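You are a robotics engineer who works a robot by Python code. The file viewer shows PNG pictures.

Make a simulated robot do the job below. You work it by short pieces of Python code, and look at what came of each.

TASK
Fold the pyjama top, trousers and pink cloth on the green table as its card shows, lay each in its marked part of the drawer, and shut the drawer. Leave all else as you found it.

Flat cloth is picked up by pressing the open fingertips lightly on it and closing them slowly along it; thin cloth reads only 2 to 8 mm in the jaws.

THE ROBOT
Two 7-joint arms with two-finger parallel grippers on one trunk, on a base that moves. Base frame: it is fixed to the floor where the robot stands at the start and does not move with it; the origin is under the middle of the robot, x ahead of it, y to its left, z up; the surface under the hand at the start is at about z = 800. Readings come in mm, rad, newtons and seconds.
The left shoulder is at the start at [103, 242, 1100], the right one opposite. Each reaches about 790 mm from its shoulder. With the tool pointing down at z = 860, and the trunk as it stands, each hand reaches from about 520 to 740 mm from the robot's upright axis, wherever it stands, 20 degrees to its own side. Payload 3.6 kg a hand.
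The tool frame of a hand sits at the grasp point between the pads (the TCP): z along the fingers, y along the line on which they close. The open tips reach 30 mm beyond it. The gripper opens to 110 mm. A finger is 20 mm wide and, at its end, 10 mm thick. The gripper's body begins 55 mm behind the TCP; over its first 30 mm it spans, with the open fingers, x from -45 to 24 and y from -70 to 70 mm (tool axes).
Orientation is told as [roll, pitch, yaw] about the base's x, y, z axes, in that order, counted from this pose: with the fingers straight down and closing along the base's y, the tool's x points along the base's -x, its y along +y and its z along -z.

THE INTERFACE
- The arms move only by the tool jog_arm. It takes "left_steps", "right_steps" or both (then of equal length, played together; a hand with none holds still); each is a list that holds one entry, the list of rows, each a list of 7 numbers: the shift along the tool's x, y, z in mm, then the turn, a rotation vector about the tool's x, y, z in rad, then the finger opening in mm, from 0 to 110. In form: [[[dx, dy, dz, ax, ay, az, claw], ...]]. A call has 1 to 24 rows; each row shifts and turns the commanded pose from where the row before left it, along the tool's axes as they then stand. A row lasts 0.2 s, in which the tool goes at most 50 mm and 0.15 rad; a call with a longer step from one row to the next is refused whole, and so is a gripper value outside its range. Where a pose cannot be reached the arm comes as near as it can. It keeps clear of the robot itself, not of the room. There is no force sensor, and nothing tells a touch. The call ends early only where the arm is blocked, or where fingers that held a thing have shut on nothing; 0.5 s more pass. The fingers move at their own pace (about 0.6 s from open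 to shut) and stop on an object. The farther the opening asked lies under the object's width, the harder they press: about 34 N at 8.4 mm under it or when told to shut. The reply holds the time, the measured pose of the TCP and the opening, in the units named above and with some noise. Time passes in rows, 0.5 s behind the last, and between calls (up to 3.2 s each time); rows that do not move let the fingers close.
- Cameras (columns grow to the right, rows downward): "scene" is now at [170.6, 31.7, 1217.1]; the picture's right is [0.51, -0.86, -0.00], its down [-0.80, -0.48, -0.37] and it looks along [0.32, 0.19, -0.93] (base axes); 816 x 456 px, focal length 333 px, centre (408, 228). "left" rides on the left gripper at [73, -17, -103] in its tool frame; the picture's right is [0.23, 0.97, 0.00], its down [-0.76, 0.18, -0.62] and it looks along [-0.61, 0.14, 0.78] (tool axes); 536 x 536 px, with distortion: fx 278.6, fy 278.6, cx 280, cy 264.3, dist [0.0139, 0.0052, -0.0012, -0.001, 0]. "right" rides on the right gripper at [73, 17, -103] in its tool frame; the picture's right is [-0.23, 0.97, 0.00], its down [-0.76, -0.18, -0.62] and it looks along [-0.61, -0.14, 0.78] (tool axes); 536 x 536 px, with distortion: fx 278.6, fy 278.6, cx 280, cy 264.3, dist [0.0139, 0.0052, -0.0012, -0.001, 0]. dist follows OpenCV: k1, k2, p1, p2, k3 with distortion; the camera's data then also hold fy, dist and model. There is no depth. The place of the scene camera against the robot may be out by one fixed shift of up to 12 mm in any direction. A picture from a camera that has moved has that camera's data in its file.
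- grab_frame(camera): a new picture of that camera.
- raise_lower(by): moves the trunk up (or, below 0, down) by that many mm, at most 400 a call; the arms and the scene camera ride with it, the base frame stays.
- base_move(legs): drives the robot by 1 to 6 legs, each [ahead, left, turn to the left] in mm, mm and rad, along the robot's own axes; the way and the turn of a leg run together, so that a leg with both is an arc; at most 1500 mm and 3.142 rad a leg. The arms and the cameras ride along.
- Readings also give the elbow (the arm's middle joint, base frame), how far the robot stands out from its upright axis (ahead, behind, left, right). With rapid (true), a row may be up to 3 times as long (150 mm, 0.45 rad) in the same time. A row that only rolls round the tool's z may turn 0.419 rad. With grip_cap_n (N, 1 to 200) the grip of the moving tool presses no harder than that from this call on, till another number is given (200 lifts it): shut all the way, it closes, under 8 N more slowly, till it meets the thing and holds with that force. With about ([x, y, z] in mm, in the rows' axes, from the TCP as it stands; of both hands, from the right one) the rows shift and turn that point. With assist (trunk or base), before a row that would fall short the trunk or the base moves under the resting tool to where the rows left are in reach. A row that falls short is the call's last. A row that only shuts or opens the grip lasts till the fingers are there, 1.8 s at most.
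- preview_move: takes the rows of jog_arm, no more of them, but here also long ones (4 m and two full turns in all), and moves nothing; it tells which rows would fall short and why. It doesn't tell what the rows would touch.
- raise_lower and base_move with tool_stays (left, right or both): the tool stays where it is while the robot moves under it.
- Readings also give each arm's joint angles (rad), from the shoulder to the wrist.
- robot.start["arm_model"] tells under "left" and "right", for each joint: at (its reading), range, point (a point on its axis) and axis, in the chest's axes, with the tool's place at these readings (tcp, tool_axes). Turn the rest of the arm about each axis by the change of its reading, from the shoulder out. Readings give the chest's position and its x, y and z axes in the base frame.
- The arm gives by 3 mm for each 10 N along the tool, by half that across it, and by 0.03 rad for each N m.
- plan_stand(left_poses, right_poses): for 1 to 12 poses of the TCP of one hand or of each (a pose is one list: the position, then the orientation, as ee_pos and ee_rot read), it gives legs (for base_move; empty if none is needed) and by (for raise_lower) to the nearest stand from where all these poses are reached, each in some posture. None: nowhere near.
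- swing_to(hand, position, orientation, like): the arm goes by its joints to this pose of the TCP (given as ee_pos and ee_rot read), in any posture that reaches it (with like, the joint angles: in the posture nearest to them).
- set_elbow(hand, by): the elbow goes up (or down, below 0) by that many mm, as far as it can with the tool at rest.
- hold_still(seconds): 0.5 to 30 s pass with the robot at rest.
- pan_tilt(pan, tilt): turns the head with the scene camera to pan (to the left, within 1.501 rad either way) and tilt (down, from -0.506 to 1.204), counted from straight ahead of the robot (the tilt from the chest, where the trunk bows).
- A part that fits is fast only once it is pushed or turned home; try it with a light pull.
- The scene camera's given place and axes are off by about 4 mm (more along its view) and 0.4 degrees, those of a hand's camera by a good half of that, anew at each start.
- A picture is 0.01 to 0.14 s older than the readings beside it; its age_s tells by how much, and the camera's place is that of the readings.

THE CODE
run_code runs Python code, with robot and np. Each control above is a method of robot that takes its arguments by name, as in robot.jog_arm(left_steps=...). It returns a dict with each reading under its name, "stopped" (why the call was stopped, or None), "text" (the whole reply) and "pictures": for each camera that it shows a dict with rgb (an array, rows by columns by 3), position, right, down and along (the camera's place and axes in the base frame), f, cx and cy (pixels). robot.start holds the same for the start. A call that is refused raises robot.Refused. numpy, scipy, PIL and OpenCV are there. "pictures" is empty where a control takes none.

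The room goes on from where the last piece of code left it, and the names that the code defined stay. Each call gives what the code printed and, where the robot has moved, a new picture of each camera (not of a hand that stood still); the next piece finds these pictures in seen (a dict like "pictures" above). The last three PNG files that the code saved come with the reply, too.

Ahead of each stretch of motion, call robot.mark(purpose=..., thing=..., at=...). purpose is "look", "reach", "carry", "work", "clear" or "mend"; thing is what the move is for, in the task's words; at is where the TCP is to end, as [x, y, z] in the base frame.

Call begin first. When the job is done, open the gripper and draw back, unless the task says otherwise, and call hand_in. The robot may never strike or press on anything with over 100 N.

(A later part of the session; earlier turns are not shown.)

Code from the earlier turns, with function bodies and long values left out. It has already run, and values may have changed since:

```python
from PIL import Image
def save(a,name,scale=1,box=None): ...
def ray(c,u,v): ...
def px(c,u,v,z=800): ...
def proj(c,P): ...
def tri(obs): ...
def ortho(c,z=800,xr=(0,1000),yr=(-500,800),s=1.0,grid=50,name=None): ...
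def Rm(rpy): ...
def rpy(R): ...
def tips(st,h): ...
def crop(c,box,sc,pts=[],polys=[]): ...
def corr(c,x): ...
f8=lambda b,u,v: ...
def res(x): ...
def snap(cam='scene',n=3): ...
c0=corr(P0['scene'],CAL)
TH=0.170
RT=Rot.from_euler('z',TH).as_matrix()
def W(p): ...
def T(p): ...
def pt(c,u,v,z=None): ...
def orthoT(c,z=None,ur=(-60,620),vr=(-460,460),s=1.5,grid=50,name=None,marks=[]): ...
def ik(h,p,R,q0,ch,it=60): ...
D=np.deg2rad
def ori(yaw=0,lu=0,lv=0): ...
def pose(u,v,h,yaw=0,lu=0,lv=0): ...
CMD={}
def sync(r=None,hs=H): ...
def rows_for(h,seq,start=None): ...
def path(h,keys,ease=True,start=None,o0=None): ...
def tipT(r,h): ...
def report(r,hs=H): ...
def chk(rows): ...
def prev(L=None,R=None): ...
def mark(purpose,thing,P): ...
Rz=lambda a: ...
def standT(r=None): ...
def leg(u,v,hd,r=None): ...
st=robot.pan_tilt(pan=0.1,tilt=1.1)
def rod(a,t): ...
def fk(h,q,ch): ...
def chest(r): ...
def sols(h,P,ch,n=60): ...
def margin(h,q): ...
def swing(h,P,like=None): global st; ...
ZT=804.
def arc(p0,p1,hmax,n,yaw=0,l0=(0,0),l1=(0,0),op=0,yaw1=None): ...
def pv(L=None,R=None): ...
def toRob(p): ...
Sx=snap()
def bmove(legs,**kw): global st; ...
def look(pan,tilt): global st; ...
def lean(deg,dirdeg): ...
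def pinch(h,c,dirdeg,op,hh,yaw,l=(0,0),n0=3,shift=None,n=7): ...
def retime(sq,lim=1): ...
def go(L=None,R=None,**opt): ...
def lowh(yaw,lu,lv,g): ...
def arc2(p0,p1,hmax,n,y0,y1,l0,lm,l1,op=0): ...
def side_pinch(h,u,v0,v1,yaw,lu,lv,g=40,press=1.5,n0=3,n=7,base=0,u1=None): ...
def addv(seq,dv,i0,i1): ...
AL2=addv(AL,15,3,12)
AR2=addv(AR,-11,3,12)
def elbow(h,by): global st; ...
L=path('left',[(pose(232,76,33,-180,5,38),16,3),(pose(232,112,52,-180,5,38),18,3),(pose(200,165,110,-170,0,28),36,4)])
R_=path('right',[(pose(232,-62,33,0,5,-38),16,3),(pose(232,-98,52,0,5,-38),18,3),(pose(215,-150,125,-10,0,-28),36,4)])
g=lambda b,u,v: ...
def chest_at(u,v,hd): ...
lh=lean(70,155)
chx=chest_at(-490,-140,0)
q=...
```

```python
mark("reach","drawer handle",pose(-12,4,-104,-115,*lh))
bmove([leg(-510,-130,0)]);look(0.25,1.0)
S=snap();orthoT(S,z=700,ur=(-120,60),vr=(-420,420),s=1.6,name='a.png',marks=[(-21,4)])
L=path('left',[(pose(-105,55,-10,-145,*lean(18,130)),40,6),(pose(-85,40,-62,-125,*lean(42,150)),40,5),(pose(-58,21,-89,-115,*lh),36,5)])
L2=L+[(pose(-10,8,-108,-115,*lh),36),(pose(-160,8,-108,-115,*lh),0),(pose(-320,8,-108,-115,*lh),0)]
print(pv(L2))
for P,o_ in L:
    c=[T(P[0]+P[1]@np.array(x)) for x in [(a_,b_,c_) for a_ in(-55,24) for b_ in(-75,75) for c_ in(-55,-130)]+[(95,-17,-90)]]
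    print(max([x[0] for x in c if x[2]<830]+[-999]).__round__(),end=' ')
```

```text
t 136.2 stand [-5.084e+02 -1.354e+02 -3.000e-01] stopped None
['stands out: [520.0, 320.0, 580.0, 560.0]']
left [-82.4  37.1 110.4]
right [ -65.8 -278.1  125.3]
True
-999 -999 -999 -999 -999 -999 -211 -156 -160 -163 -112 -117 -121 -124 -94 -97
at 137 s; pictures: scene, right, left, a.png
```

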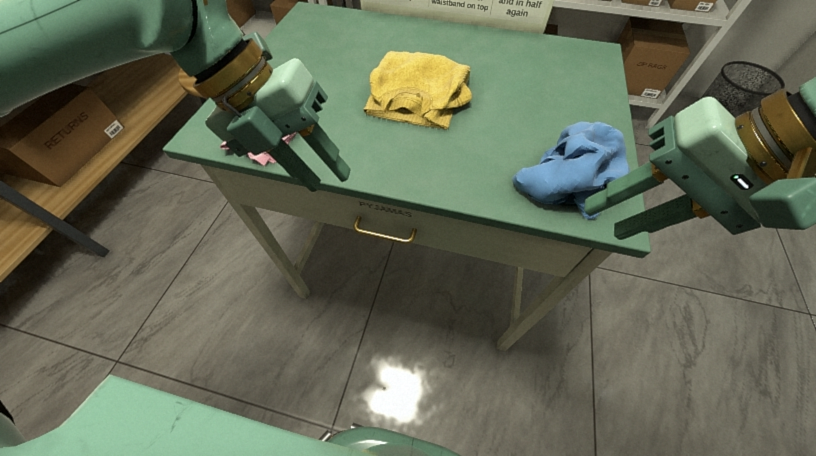

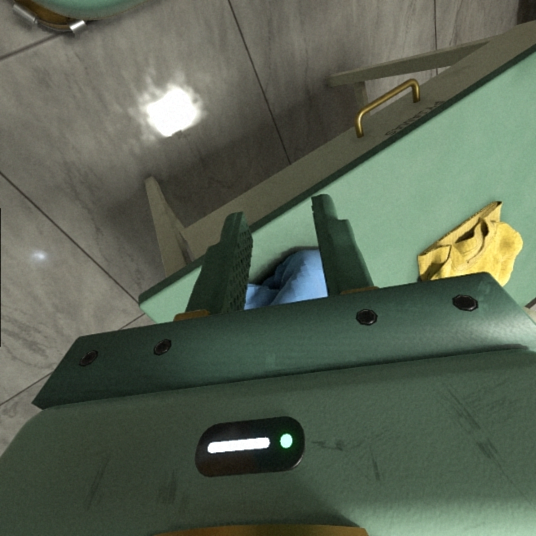

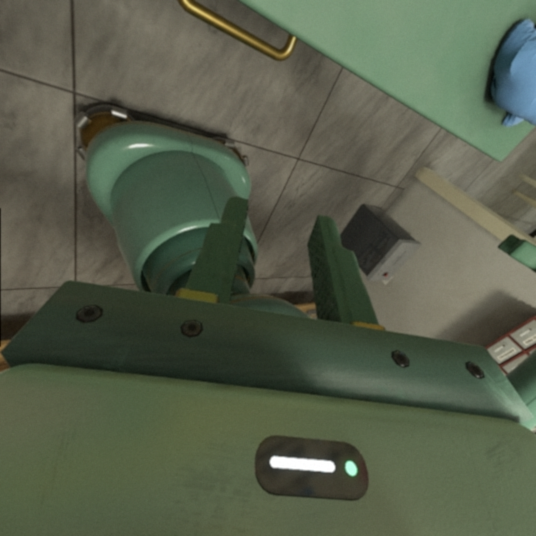

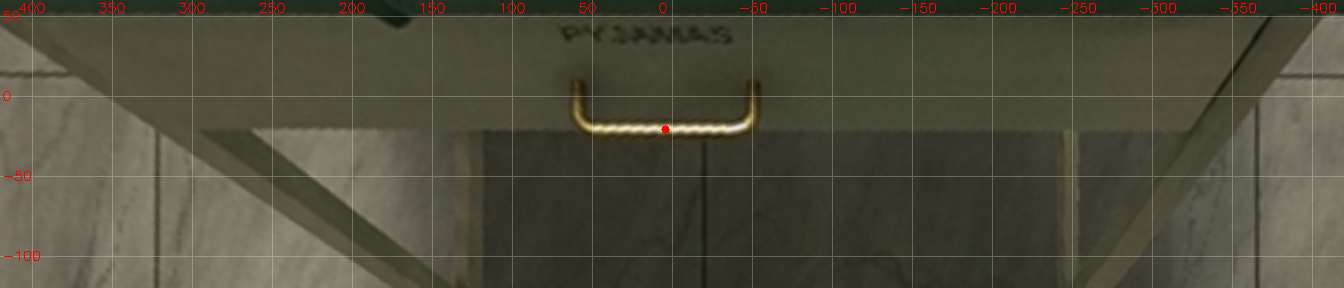

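```python
go(L=L)
CL=snap('left')
Image.fromarray(crop(CL,(100,80,460,400),3,pts=[W([-21,4,700]),W([-21,34,700]),W([-21,-26,700])],polys=list(tips(st,'left')))).save('a.png')
```

```text
left tip [-57.9  20.7 -89.2] open 35.9 err [ 0.1 -0.2 -0.2] [-0.001  0.    -0.001] q [ 0.24  0.91 -1.    2.11 -0.68 -0.71  0.13] elb [-388.  341.  888.]
["left joints allow a turn about the tool's z of: [4.014, -5.236]"]
at 141 s; pictures: scene, left, a.png
```

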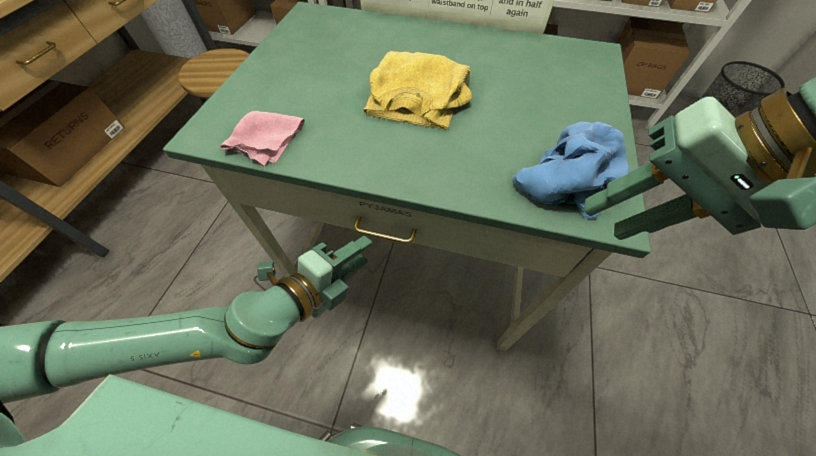

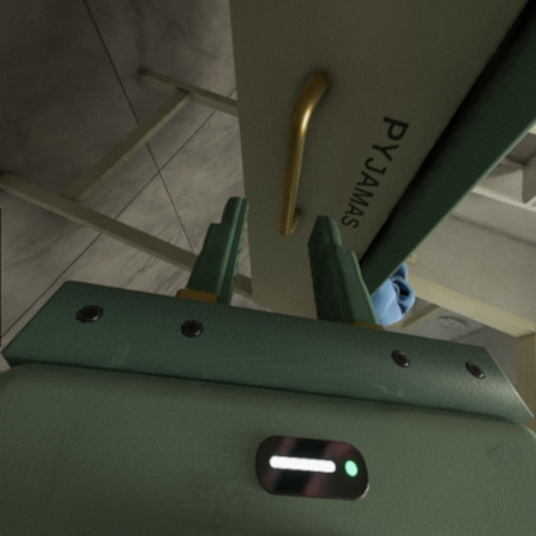

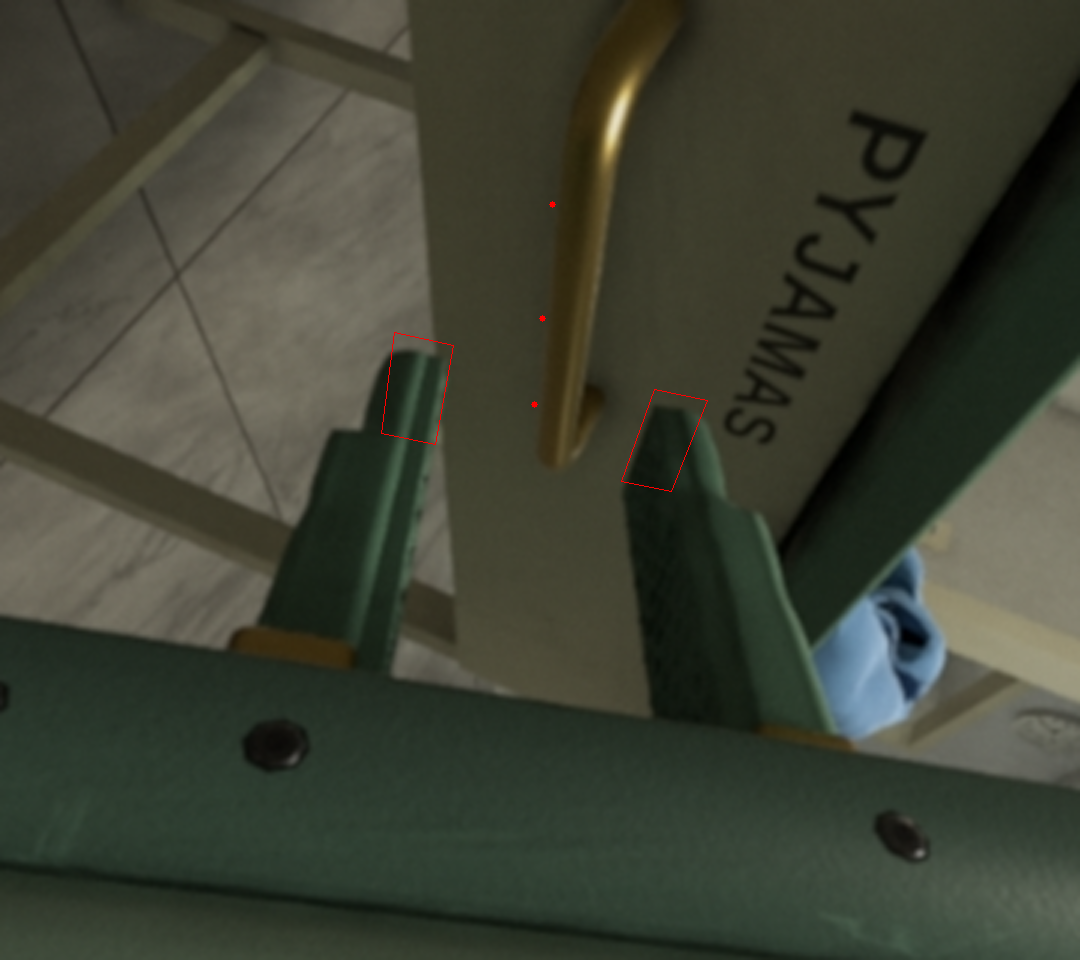

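```python
Rc=RT.T@CMD['left'][1];z_=Rc[:,2];y_=np.cross(z_,[0,1,0]);y_/=np.linalg.norm(y_);y_*=np.sign(y_@Rc[:,1]);RH=RT@np.array([np.cross(y_,z_),y_,z_]).T
def poseR(u,v,h,R): return W([u,v,ZT+h])-30*R[:,2],R
L=path('left',[(poseR(-8,0,-103.5,RH),30,4)]);L+=[(L[-1][0],0)]
mark("reach","drawer handle",L[-1][0]);go(L=L)
if 4<st['left_opening']<12:
    L=path('left',[(poseR(-25,0,-103.5,RH),0,2),(poseR(-208,0,-103.5,RH),0,9)])
    mark("work","pull the drawer open",L[-1][0]);go(L=L)
```

```text
left tip [  -7.2   -0.4 -102.5] open 9.6 err [ 0.7 -0.3  0.7] [-0.011 -0.005  0.   ] q [ 0.36  0.78 -0.99  1.95 -0.59 -0.63  0.18] elb [-359.  311.  863.]
["left joints allow a turn about the tool's z of: [4.363, -4.363]"]
left tip [-201.8    2.3 -103.6] open 9.6 err [ 5.9  2.1 -0.5] [-0.011 -0.011  0.012] q [-0.18  0.89 -1.03  2.19 -1.18 -0.89  0.54] elb [-478.  335.  895.]
["left joints allow a turn about the tool's z of: [4.189, -6.283]"]
at 145 s; pictures: scene, left
```

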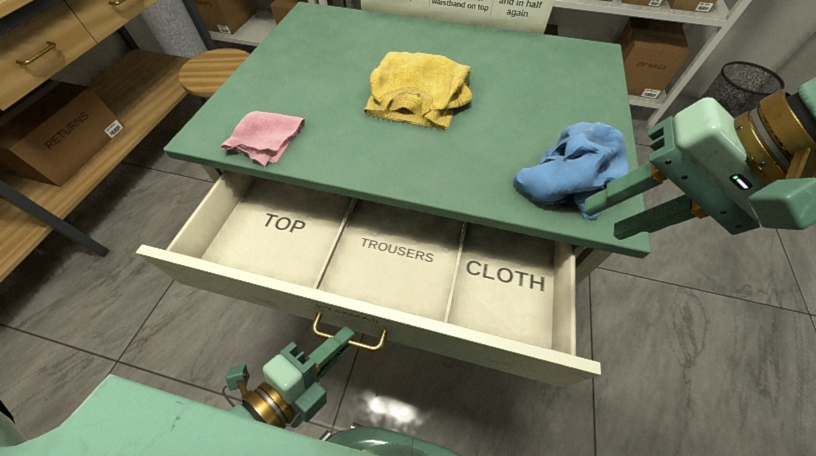

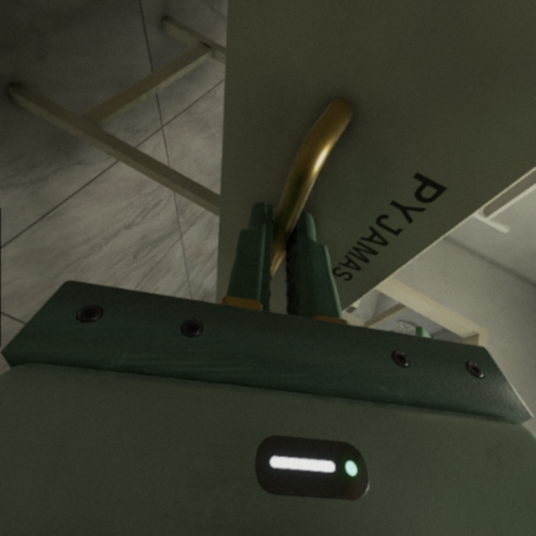

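```python
SD=snap(n=5);CR=snap('right')
orthoT(SD,z=680,ur=(-260,160),vr=(-420,420),s=1.7,name='a.png');save(SD,'b.png',3,(120,150,620,400));save(CR,'c.png',2)
for uv in((137,251),(142,245),(600,373),(599,363)):
    d=ray(SD,*uv)@RT;o=T(SD['position']);print([(o+d*(uu-o[0])/d[0]).round() for uu in(-185,-168)])
```

```text
[array([-185.,  343.,  776.]), array([-168.,  404.,  717.])]
[array([-185.,  307.,  811.]), array([-168.,  362.,  757.])]
[array([-185., -344.,  767.]), array([-168., -373.,  707.])]
[array([-185., -324.,  807.]), array([-168., -350.,  752.])]
at 145 s; pictures: a.png, b.png, c.png
```

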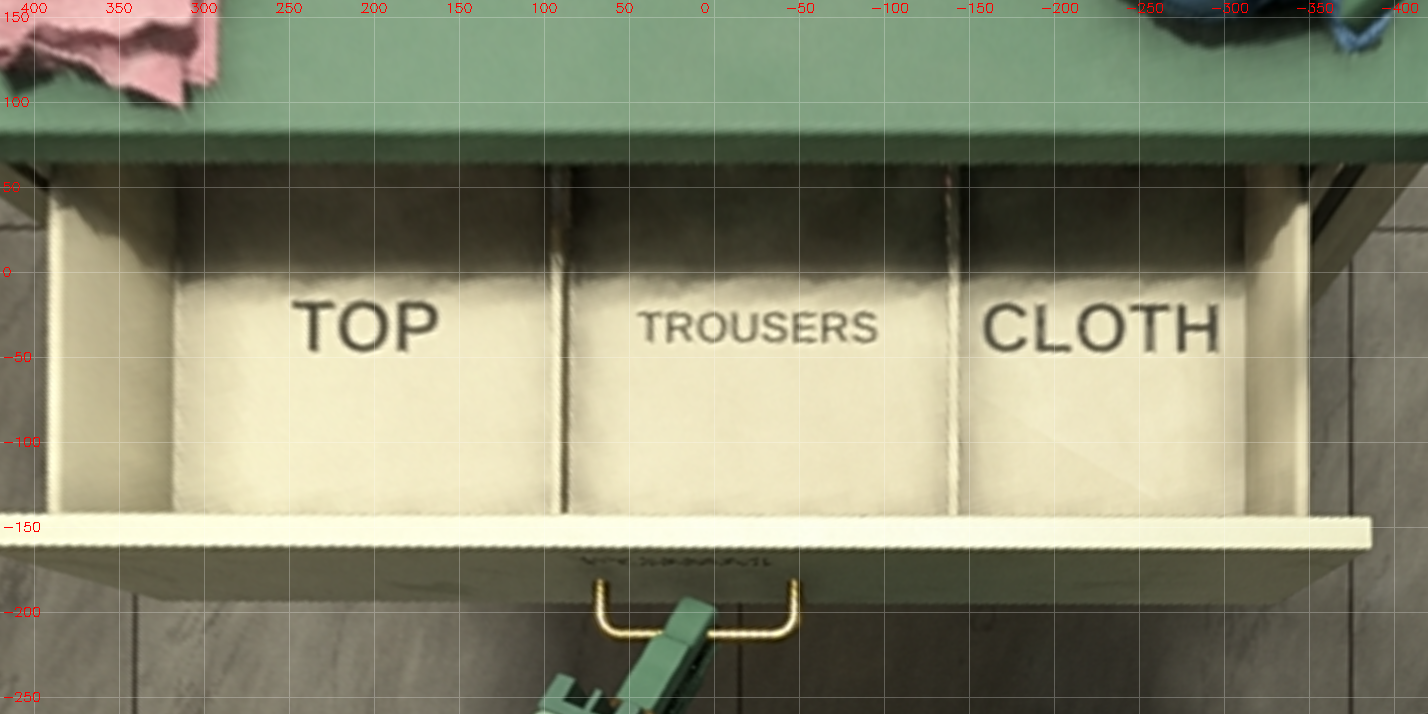

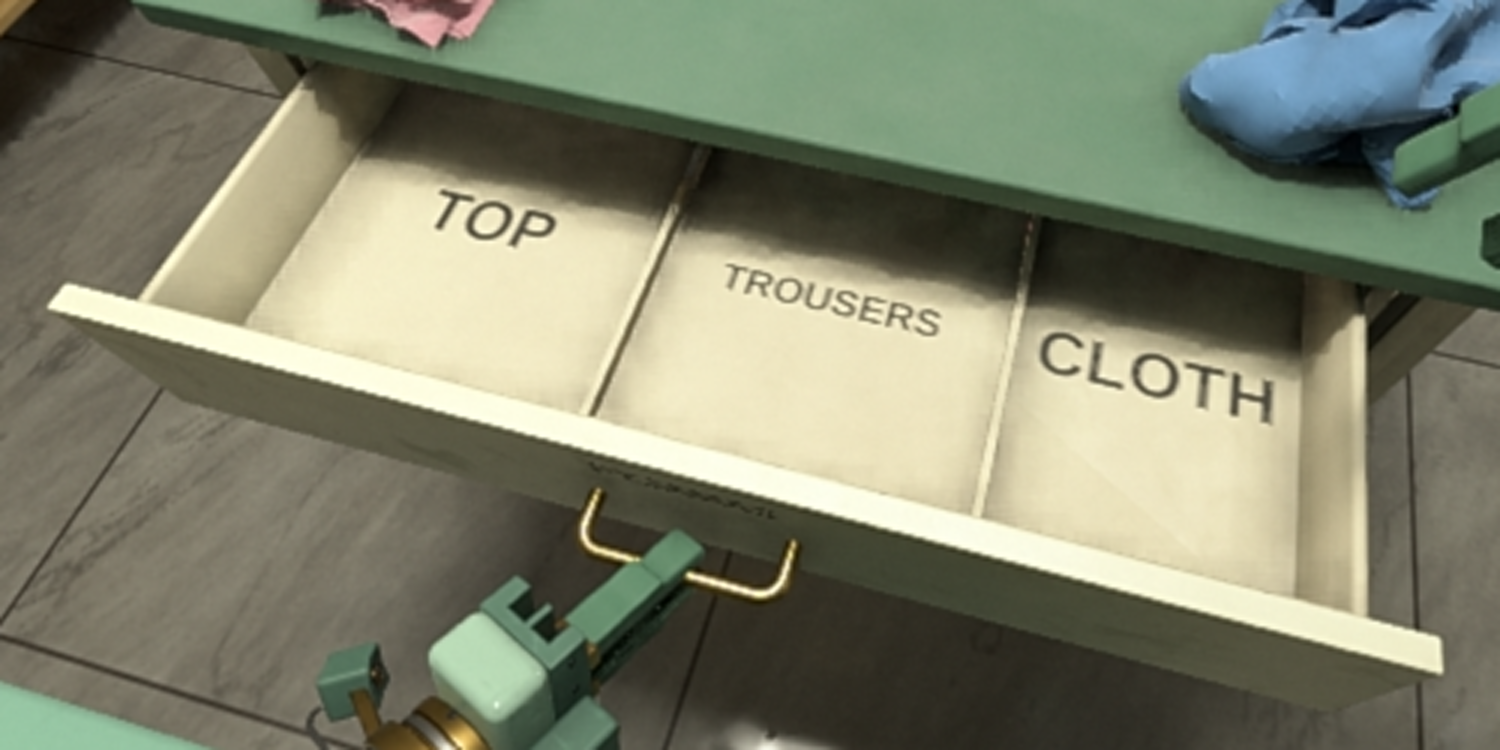

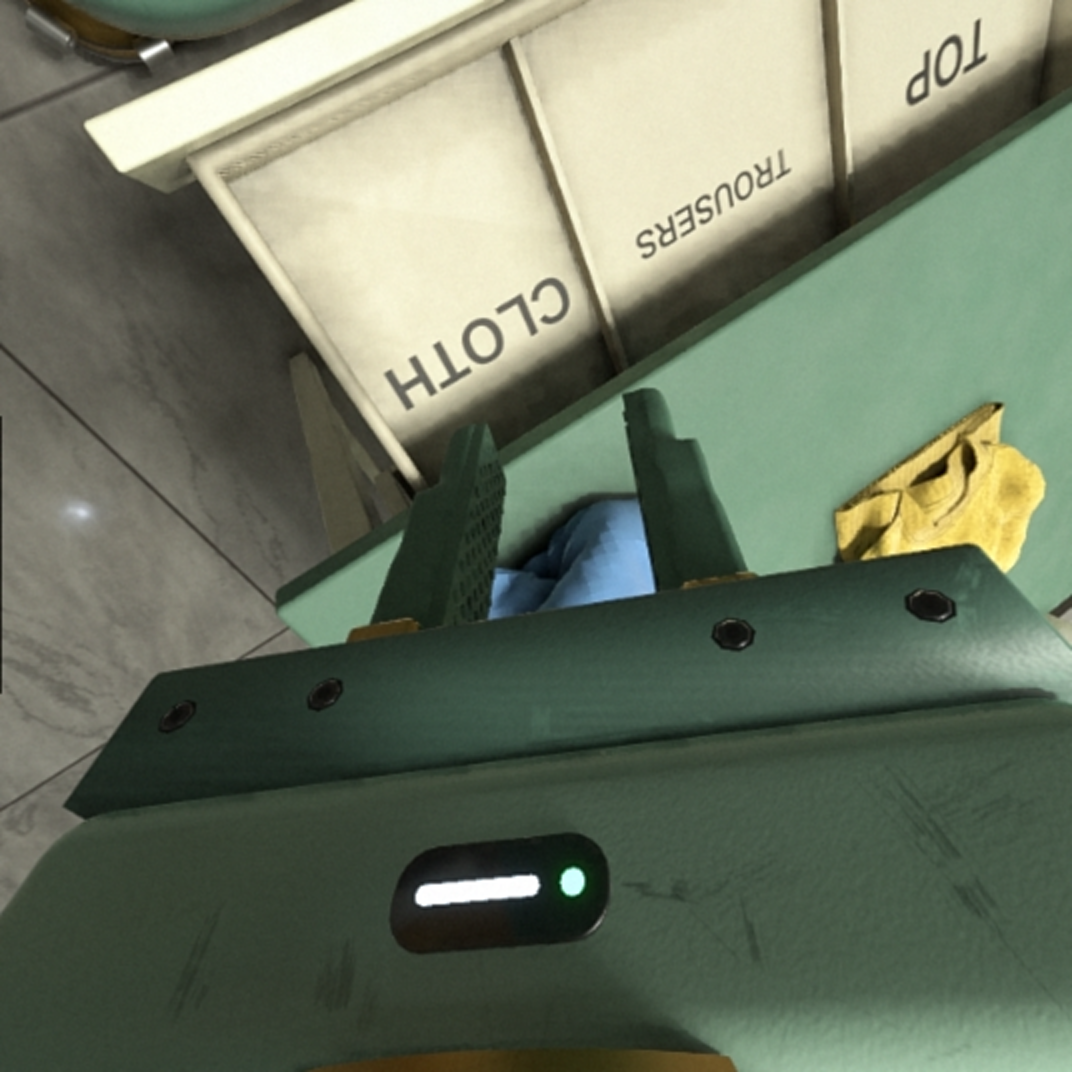

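```python
g3=lambda u,v:(120+u/3-.5,150+v/3-.5);g2=lambda u,v:(u/2-.5,v/2-.5)
for nm,a_,b_ in(('H foot',(1271,422),(387,372)),('H top',(1275,376),(408,408)),('T foot',(440,226),(975,20)),('front corner',(1442,672),(86,123)),('front inner',(1440,637),(120,170)),('C of TROUSERS T',(731,289),(779,150))):
    p,e=tri([(SD,*g3(*a_)),(CR,*g2(*b_))]);print(nm,T(p).round(1),e)
print(pt(CR,*g2(515,42),690).round(),pt(CR,*g2(222,177),760).round(),pt(CR,*g2(190,157),760).round())
orthoT(CR,z=672,ur=(-260,160),vr=(-420,420),s=1.7,name='a.png');orthoT(SD,z=672,ur=(-260,160),vr=(-420,420),s=1.7,name='b.png')
```

```text
H foot [ -45.7 -294.2  683.3] [array([-0.3, -0.7]), array([-0.9, -0.5])]
H top [ -19.3 -294.7  687.5] [array([0.1, 0.2]), array([0.3, 0.1])]
T foot [-39.8 239.3 676.3] [array([-0., -1.]), array([-0.9, -0.9])]
front corner [-186.2 -339.9  772.7] [array([-1.2, -1.1]), array([-3.3, -1.1])]
front inner [-171.9 -340.3  772.3] [array([-0.8, -0.8]), array([-2.1, -0.7])]
C of TROUSERS T [-36.   38.9 676.4] [array([-0.1, -1.3]), array([-1.2, -1.2])]
[-158. -138.  690.] [-158. -311.  760.] [-168. -317.  760.]
at 145 s; pictures: a.png, b.png
```

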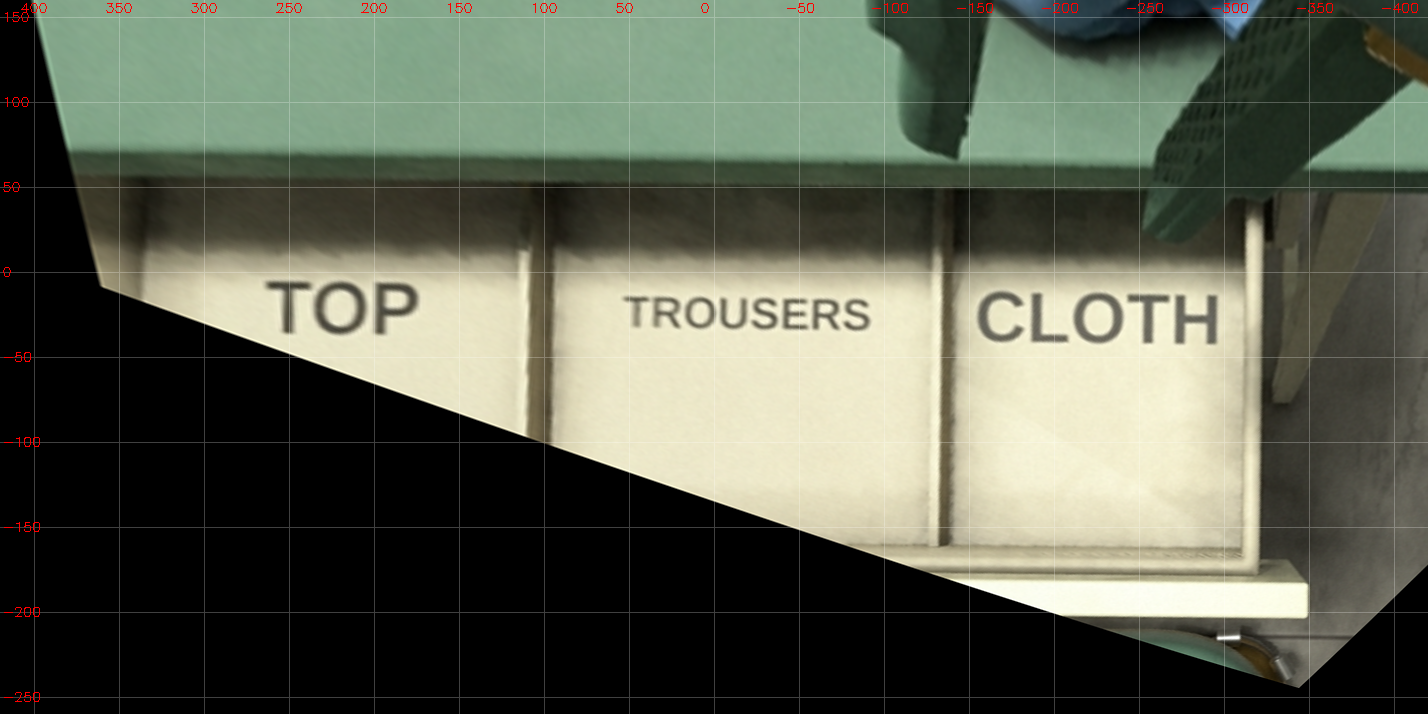

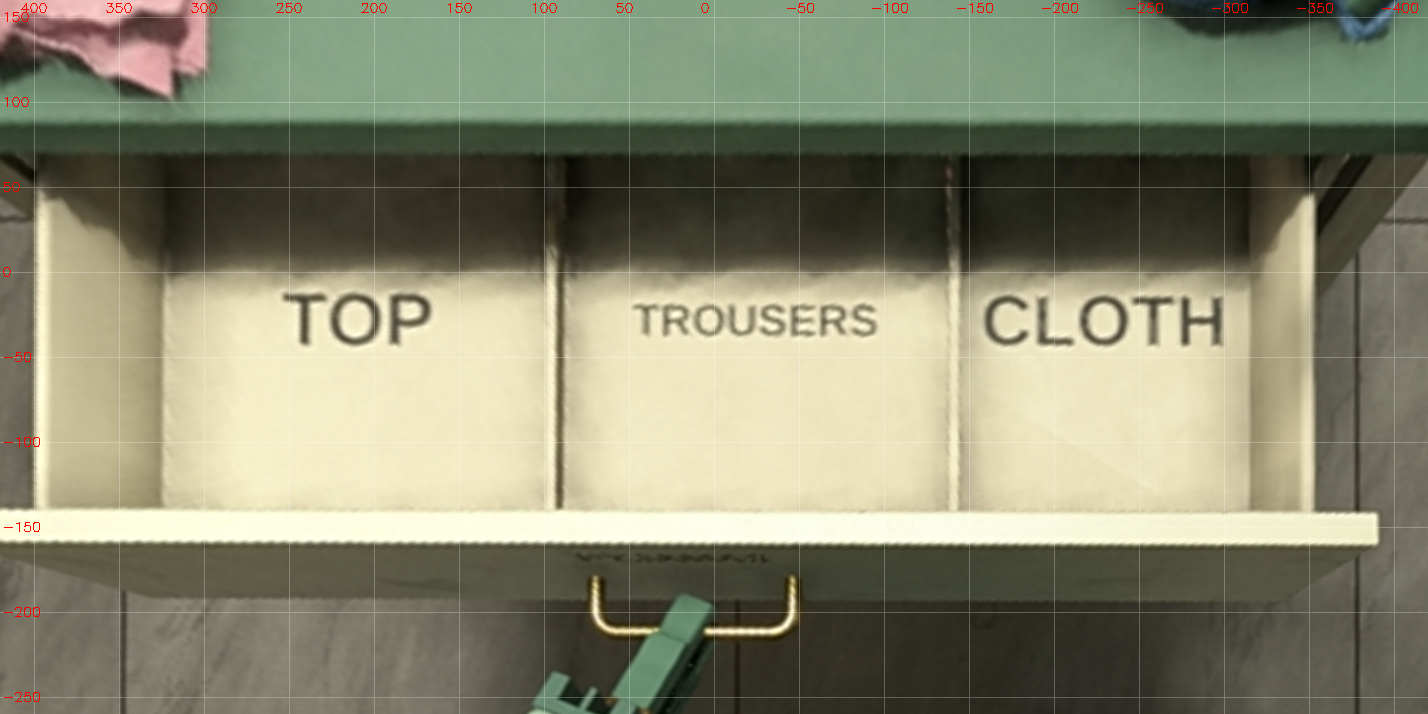

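```python
L=path('left',[(poseR(-248,1,-103.5,RH),0,3)],ease=False);mark("work","pull the drawer open",poseR(-288,1,-103.5,RH));go(L=L)
if tipT(st,'left')[0]<-238:
    go(L=path('left',[(poseR(-268,1,-103.5,RH),0,2)],ease=False))
    if tipT(st,'left')[0]<-258: go(L=path('left',[(poseR(-288,1,-103.5,RH),0,2)],ease=False))
SD=snap(n=5);orthoT(SD,z=680,ur=(-330,160),vr=(-420,420),s=1.7,name='a.png')
```

```text
left tip [-241.9    2.9 -104. ] open 9.6 err [ 5.9  1.7 -0.9] [-0.01  -0.008  0.013] q [-0.27  0.9  -1.07  2.19 -1.3  -0.96  0.62] elb [-497.  337.  905.]
["left joints allow a turn about the tool's z of: [3.665, -2.443]"]
left tip [-261.9    3.  -103.9] open 9.6 err [ 5.9  1.8 -0.8] [-0.01  -0.008  0.013] q [-0.32  0.9  -1.09  2.18 -1.36 -1.    0.66] elb [-505.  338.  910.]
["left joints allow a turn about the tool's z of: [3.665, -2.269]"]
left tip [-281.8    3.3 -104.6] open 9.6 err [ 5.9  2.  -1.4] [-0.009 -0.006  0.014] q [-0.36  0.9  -1.11  2.17 -1.41 -1.03  0.7 ] elb [-513.  337.  914.]
["left joints allow a turn about the tool's z of: [3.665, -2.269]"]
at 148 s; pictures: scene, left, a.png
```

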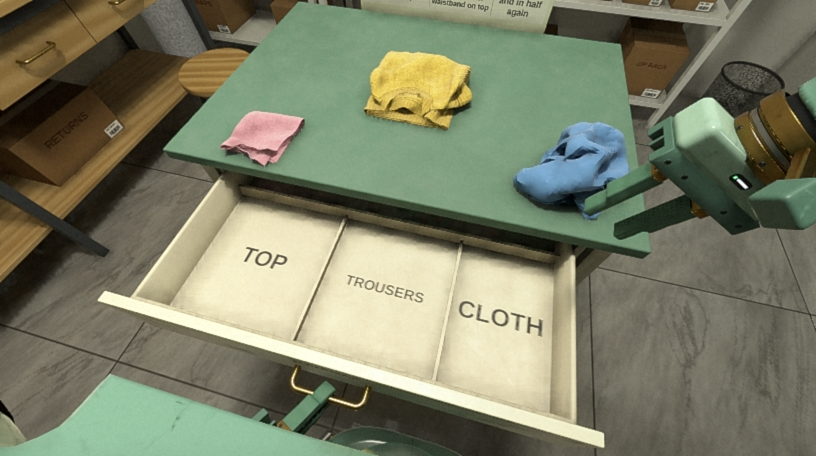

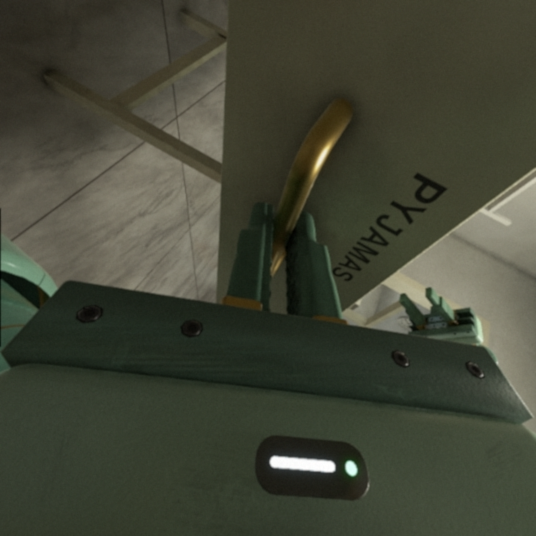

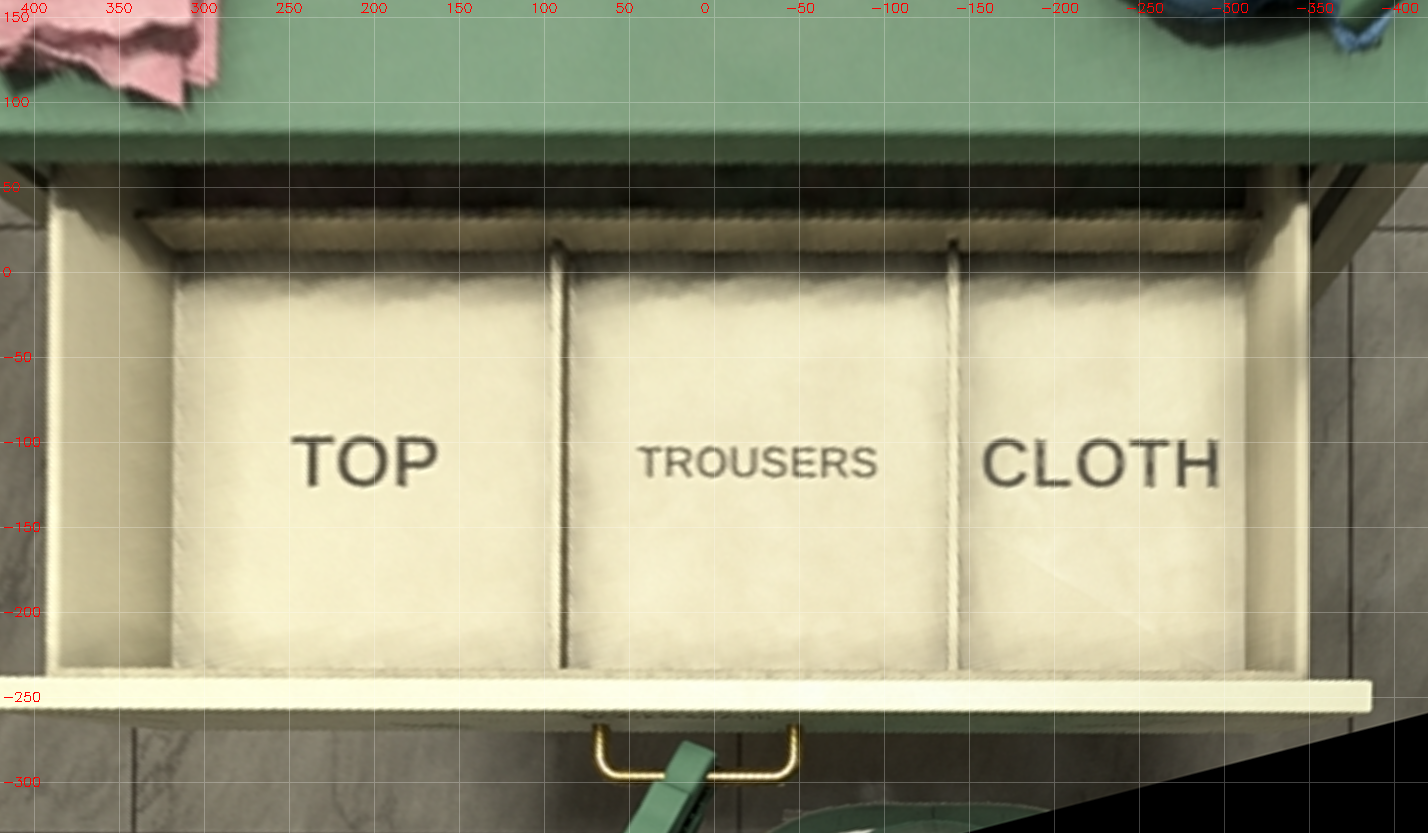

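```python
P_rel=poseR(-283,3,-104,RH)
L=path('left',[(P_rel,30,2),(poseR(-322,20,-91,RH),32,3),(pose(-325,170,0,-115,*lean(66,155)),36,5),(pose(-200,300,70,-108,*lean(48,155)),36,5),(pose(30,280,85,-95,*lean(14,170)),36,7),(pose(116,253,35,-90),36,4)])
R_=path('right',[(None,None,8),(pose(-30,-470,130,-20,0,-20),40,8)])
for P,o_ in L:
    c=[T(P[0]+P[1]@np.array(x)) for x in [(a_,b_,c_) for a_ in(-55,24) for b_ in(-75,75) for c_ in(-55,-130)]+[(95,-17,-90),(0,30,30),(0,-30,30)]]
    print(min([x[2] for x in c if x[0]>-275]+[9999]).__round__(),end=' ')
print(pv(L,R_))
```

```text
728 728 9999 9999 9999 9999 9999 9999 9999 9999 9999 9999 878 843 852 857 863 868 872 876 879 882 879 869 855 839 left hand would fall short: row 10, 11, 12, 13 (row 10: joint 2, 7 at its end (1 is at the shoulder); short by 29.0 mm and 0.07 rad; another posture of the arm reaches the last pose; with assist the robot looks for a place from which the rows are in reach)
False
at 148 s; pictures: scene
```

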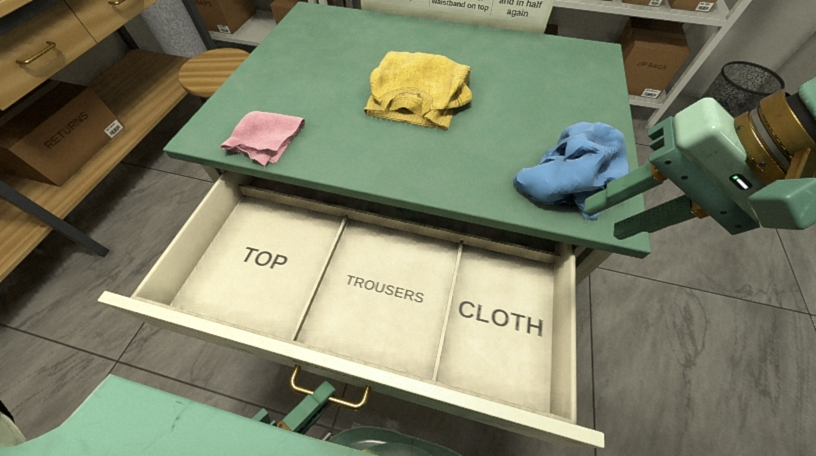

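```python
def clear_front(L):
    m=9999
    for P,o_ in L[3:]:
        c=[T(P[0]+P[1]@np.array(x)) for x in [(a_,b_,c_) for a_ in(-55,24) for b_ in(-75,75) for c_ in(-55,-130)]+[(95,-17,-90),(0,30,30),(0,-30,30)]]
        m=min([x[2] for x in c if x[0]>-280]+[m])
    return round(m)
def sim(h,seq,q=None,ch=None,every=1):
    q=st[h+'_joint angles'] if q is None else q;ch=ch or chest(st)
    for i,(P,o_) in enumerate(seq):
        q,e,pts=ik(h,*P,q,ch)
        if i%every==0: print(i,q.round(2),round(e,1),T(pts[3]).round(),T(pts[5]).round())
L=path('left',[(P_rel,30,2),(poseR(-322,20,-91,RH),32,3),(pose(-310,30,20,-115,*lean(82,155)),36,4),(pose(-180,30,55,-115,*lean(75,155)),36,4),(pose(-60,110,50,-108,*lean(35,160)),36,6),(pose(60,215,70,-95,*lean(10,170)),36,4),(pose(116,253,35,-90),36,3)])
print(clear_front(L),pv(L,R_));sim('left',L,every=2)
```

```text
left hand would fall short: row 6, 7, 8, 9, 10, 11, 12, 13 (row 6: joint 4 at its end (1 is at the shoulder); short by 82.0 mm and 0.07 rad; another posture of the arm reaches the last pose; with assist the robot looks for a place from which the rows are in reach)
809 False
0 [-0.36  0.91 -1.11  2.17 -1.4  -1.02  0.68] 0.1 [-512.  339.  915.] [-471.   89.  775.]
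2 [-0.38  0.93 -1.12  2.18 -1.43 -1.05  0.71] 0.3 [-514.  344.  921.] [-480.   95.  777.]
4 [-0.45  0.98 -1.14  2.19 -1.49 -1.13  0.79] 0.4 [-520.  354.  940.] [-509.  107.  788.]
6 [-0.5   1.06 -1.15  2.29 -1.58 -1.22  0.76] 0.0 [-513.  369.  960.] [-512.  116.  818.]
8 [-0.53  1.14 -1.16  2.43 -1.65 -1.29  0.69] 0.4 [-503.  383.  980.] [-508.  122.  854.]
10 [-0.5   1.18 -1.01  2.49 -1.47 -1.14  0.55] 34.3 [-487.  389.  983.] [-459.  129.  859.]
12 [-0.46  1.12 -0.64  2.49 -1.11 -0.84  0.28] 67.8 [-484.  382.  967.] [-373.  140.  856.]
14 [-0.38  1.05 -0.32  2.49 -0.12 -0.81 -0.36] 108.2 [-476.  375.  949.] [-294.  161.  884.]
16 [ 0.2   1.23 -0.44  2.49  0.76 -1.21 -0.35] 85.6 [-382.  399.  982.] [-205.  171.  968.]
18 [ 0.59  1.17 -0.53  2.49  1.31 -1.59 -0.33] 8.8 [-333.  391.  981.] [-171.  157. 1033.]
20 [ 0.91  1.07 -0.61  2.16  1.7  -1.88 -0.35] 0.1 [-283.  375.  986.] [ -80.  186. 1068.]
22 [ 1.21  0.92 -0.75  1.69  1.95 -2.19 -0.34] 0.1 [-223.  346. 1002.] [  22.  222. 1091.]
24 [ 1.31  0.77 -0.79  1.31  1.92 -2.27 -0.45] 0.1 [-185.  312. 1005.] [  88.  246. 1076.]
at 148 s; pictures: scene
```

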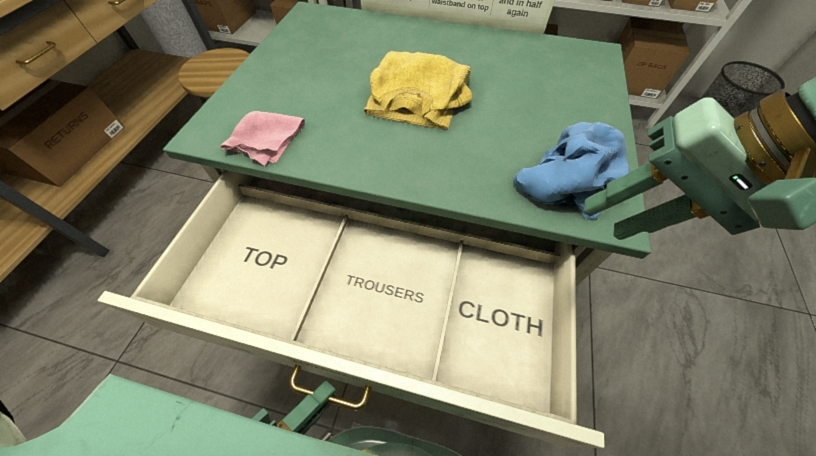

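```python
def wpose(u,v,z,yaw,lu,lv):
    R=ori(yaw,lu,lv);return W([u,v,z])+190*R[:,2],R
L=path('left',[(P_rel,30,2),(poseR(-322,20,-91,RH),32,3),(wpose(-522,135,838,-115,*lean(100,155)),36,4),(wpose(-400,150,845,-115,*lean(104,155)),36,3),(wpose(-290,160,882,-115,*lean(95,155)),36,3),(wpose(-150,190,1020,-108,*lean(42,160)),36,7),(pose(60,225,70,-95,*lean(10,170)),36,4),(pose(116,253,35,-90),36,3)])
print(clear_front(L),pv(L,R_));sim('left',L,every=2)
```

```text
left hand would fall short: row 9, 10, 11, 12, 13 (row 9: joint 4 at its end (1 is at the shoulder); short by 16.0 mm and 0.14 rad; another posture of the arm reaches the last pose; with assist the robot looks for a place from which the rows are in reach)
805 False
0 [-0.36  0.91 -1.11  2.17 -1.4  -1.02  0.68] 0.1 [-512.  339.  915.] [-471.   89.  775.]
2 [-0.38  0.92 -1.12  2.18 -1.42 -1.05  0.71] 0.3 [-514.  343.  921.] [-480.   94.  777.]
4 [-0.45  0.98 -1.14  2.19 -1.49 -1.13  0.79] 0.5 [-520.  354.  940.] [-509.  107.  789.]
6 [-0.51  1.06 -1.16  2.25 -1.73 -1.34  0.92] 0.0 [-515.  369.  962.] [-523.  122.  812.]
8 [-0.54  1.15 -1.17  2.34 -1.91 -1.53  0.97] 0.0 [-502.  384.  984.] [-522.  135.  838.]
10 [-0.42  1.24 -1.04  2.45 -1.78 -1.42  0.97] 0.3 [-469.  396.  990.] [-449.  146.  845.]
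12 [-0.22  1.27 -0.87  2.49 -1.52 -1.18  0.91] 0.2 [-438.  401.  988.] [-360.  154.  859.]
14 [-0.03  1.26 -0.75  2.48 -1.2  -0.93  0.73] 0.2 [-413.  401.  984.] [-290.  160.  882.]
16 [ 0.07  1.33 -0.64  2.49 -0.62 -0.79  0.37] 18.1 [-396.  409. 1005.] [-251.  174.  916.]
18 [ 0.29  1.4  -0.64  2.49  0.1  -0.8  -0.03] 19.9 [-377.  414. 1029.] [-215.  185.  959.]
20 [ 0.57  1.38 -0.68  2.46  0.81 -1.01 -0.36] 0.2 [-357.  412. 1032.] [-180.  185. 1003.]
22 [ 0.85  1.25 -0.71  2.26  1.39 -1.39 -0.51] 0.3 [-319.  399. 1016.] [-113.  197. 1040.]
24 [ 1.15  1.08 -0.8   1.9   1.81 -1.86 -0.46] 0.1 [-262.  375. 1015.] [ -24.  223. 1080.]
26 [ 1.34  0.91 -0.9   1.51  1.97 -2.14 -0.43] 0.0 [-209.  342. 1021.] [  54.  241. 1088.]
28 [ 1.41  0.72 -0.93  1.1   1.9  -2.18 -0.56] 0.1 [-167.  298. 1019.] [ 116.  253. 1059.]
at 148 s; pictures: scene
```

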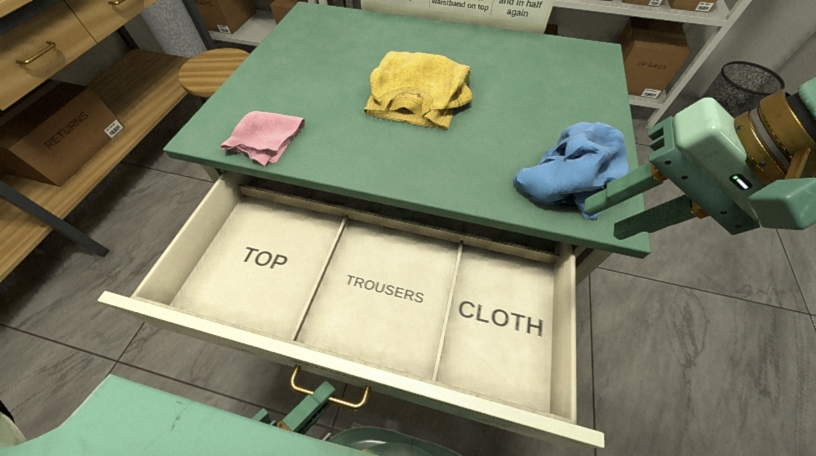

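```python
L=path('left',[(P_rel,30,2),(poseR(-322,20,-91,RH),32,3),(wpose(-522,135,838,-115,*lean(100,155)),36,4),(wpose(-400,165,842,-115,*lean(104,155)),36,3),(wpose(-280,180,872,-115,*lean(98,155)),36,3),(wpose(-190,195,930,-112,*lean(72,157)),36,4),(wpose(-100,215,1030,-105,*lean(38,160)),36,5),(pose(70,235,70,-95,*lean(10,170)),36,4),(pose(116,253,35,-90),36,3)])
print(clear_front(L))
if pv(L,R_):
    mark("clear","drawer handle",L[8][0]);go(L=L[:9])
    mark("reach","pink cloth",L[-1][0]);go(L=L[9:],R=R_[8:])
    CL=snap('left');orthoT(CL,z=812,ur=(-20,200),vr=(150,370),s=3.5,name='a.png',grid=25)
```

```text
800
left tip [-325.4   43.6   72.6] open 36.3 err [0.2 0.2 0.5] [-0.005  0.006 -0.003] q [-0.56  1.16 -1.16  2.35 -1.91 -1.53  0.98] elb [-503.  384.  986.]
["left joints allow a turn about the tool's z of: [2.443, -2.094]"]
left tip [116.6 253.   34. ] open 36.3 err [ 0.7  0.1 -1. ] [-0.005  0.003 -0.002] q [ 1.51  0.76 -1.14  1.09  1.97 -2.06 -0.61] elb [-168.  304. 1039.]
right tip [ -29.8 -470.1  130.3] open 38.5 err [ 0.2 -0.   0.3] [-0.003  0.001  0.002] q [ 1.71  1.27 -1.32  1.82 -1.87  1.89 -2.84] elb [-289. -664. 1094.]
["left joints allow a turn about the tool's z of: [2.443, -3.665]", "right joints allow a turn about the tool's z of: [6.283, -0.175]"]
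at 155 s; pictures: scene, right, left, a.png
```

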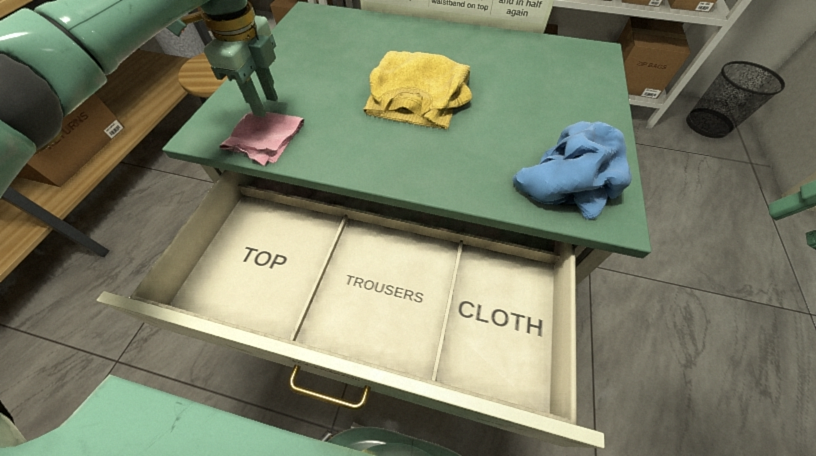

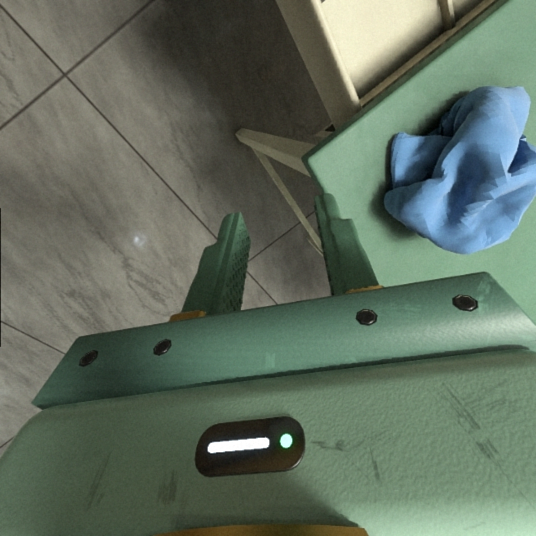

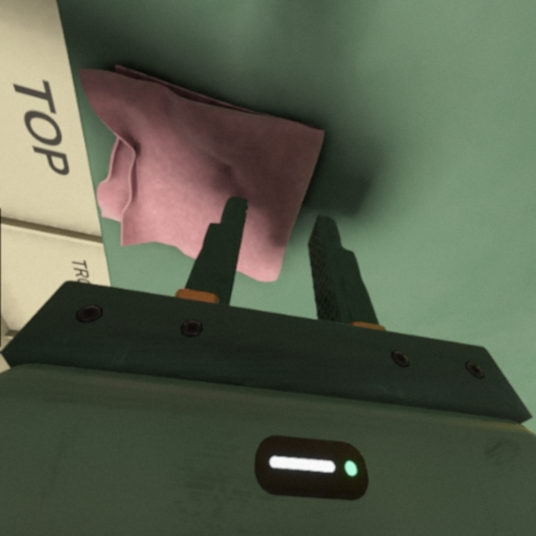

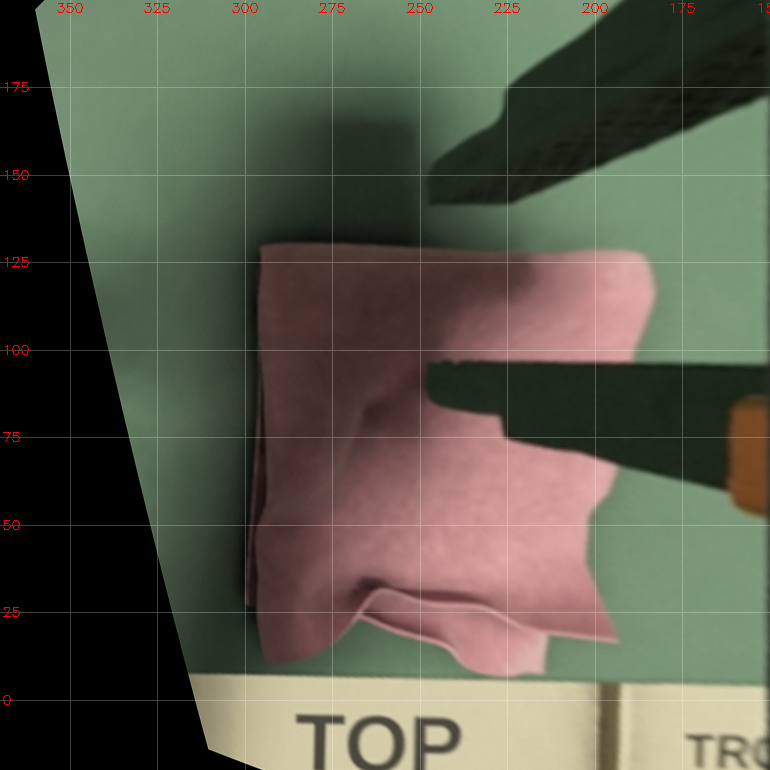

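```python
L,e=pinch('left',(119,245),180,30,0,-90,n=5,shift=9)
LC=path('left',[(pose(85,243,55,-90),0,3),(pose(40,215,112,-90),0,3),(pose(-110,-20,85,-90),0,8),(pose(-178,-224,0,-90),0,7)],start=L[-1][0],o0=0)
LP=path('left',[(pose(-176,-226,-35,-90),0,2),(pose(-135,-226,-80,-90),0,3),(pose(-92,-226,-114,-90),0,4)],start=LC[-1][0],o0=0)
if pv(L+LC+LP):
    mark("reach","pink cloth",L[-1][0]);go(L=L)
    if st['left_opening']>2:
        mark("carry","pink cloth to the CLOTH part",LP[-1][0]);go(L=LC)
        S=snap();Image.fromarray(crop(S,(400,200,640,440),4)).save('a.png')
```

```text
left tip [112.  244.    3.2] open 7.4 err [ 1.9 -0.8  3.2] [-0.005 -0.003 -0.004] q [ 1.44  0.76 -1.13  1.13  1.91 -1.97 -0.63] elb [-172.  305. 1022.]
["left joints allow a turn about the tool's z of: [2.443, -3.665]"]
left tip [-176.7 -224.5    0.5] open 3.0 err [ 1.5 -0.4  0.5] [-0.003  0.005 -0.002] q [ 1.58 -0.07 -1.63  1.84  1.97 -1.93  0.97] elb [-105.   57. 1026.]
["left joints allow a turn about the tool's z of: [4.363, -2.618]"]
at 164 s; pictures: scene, left, a.png
```

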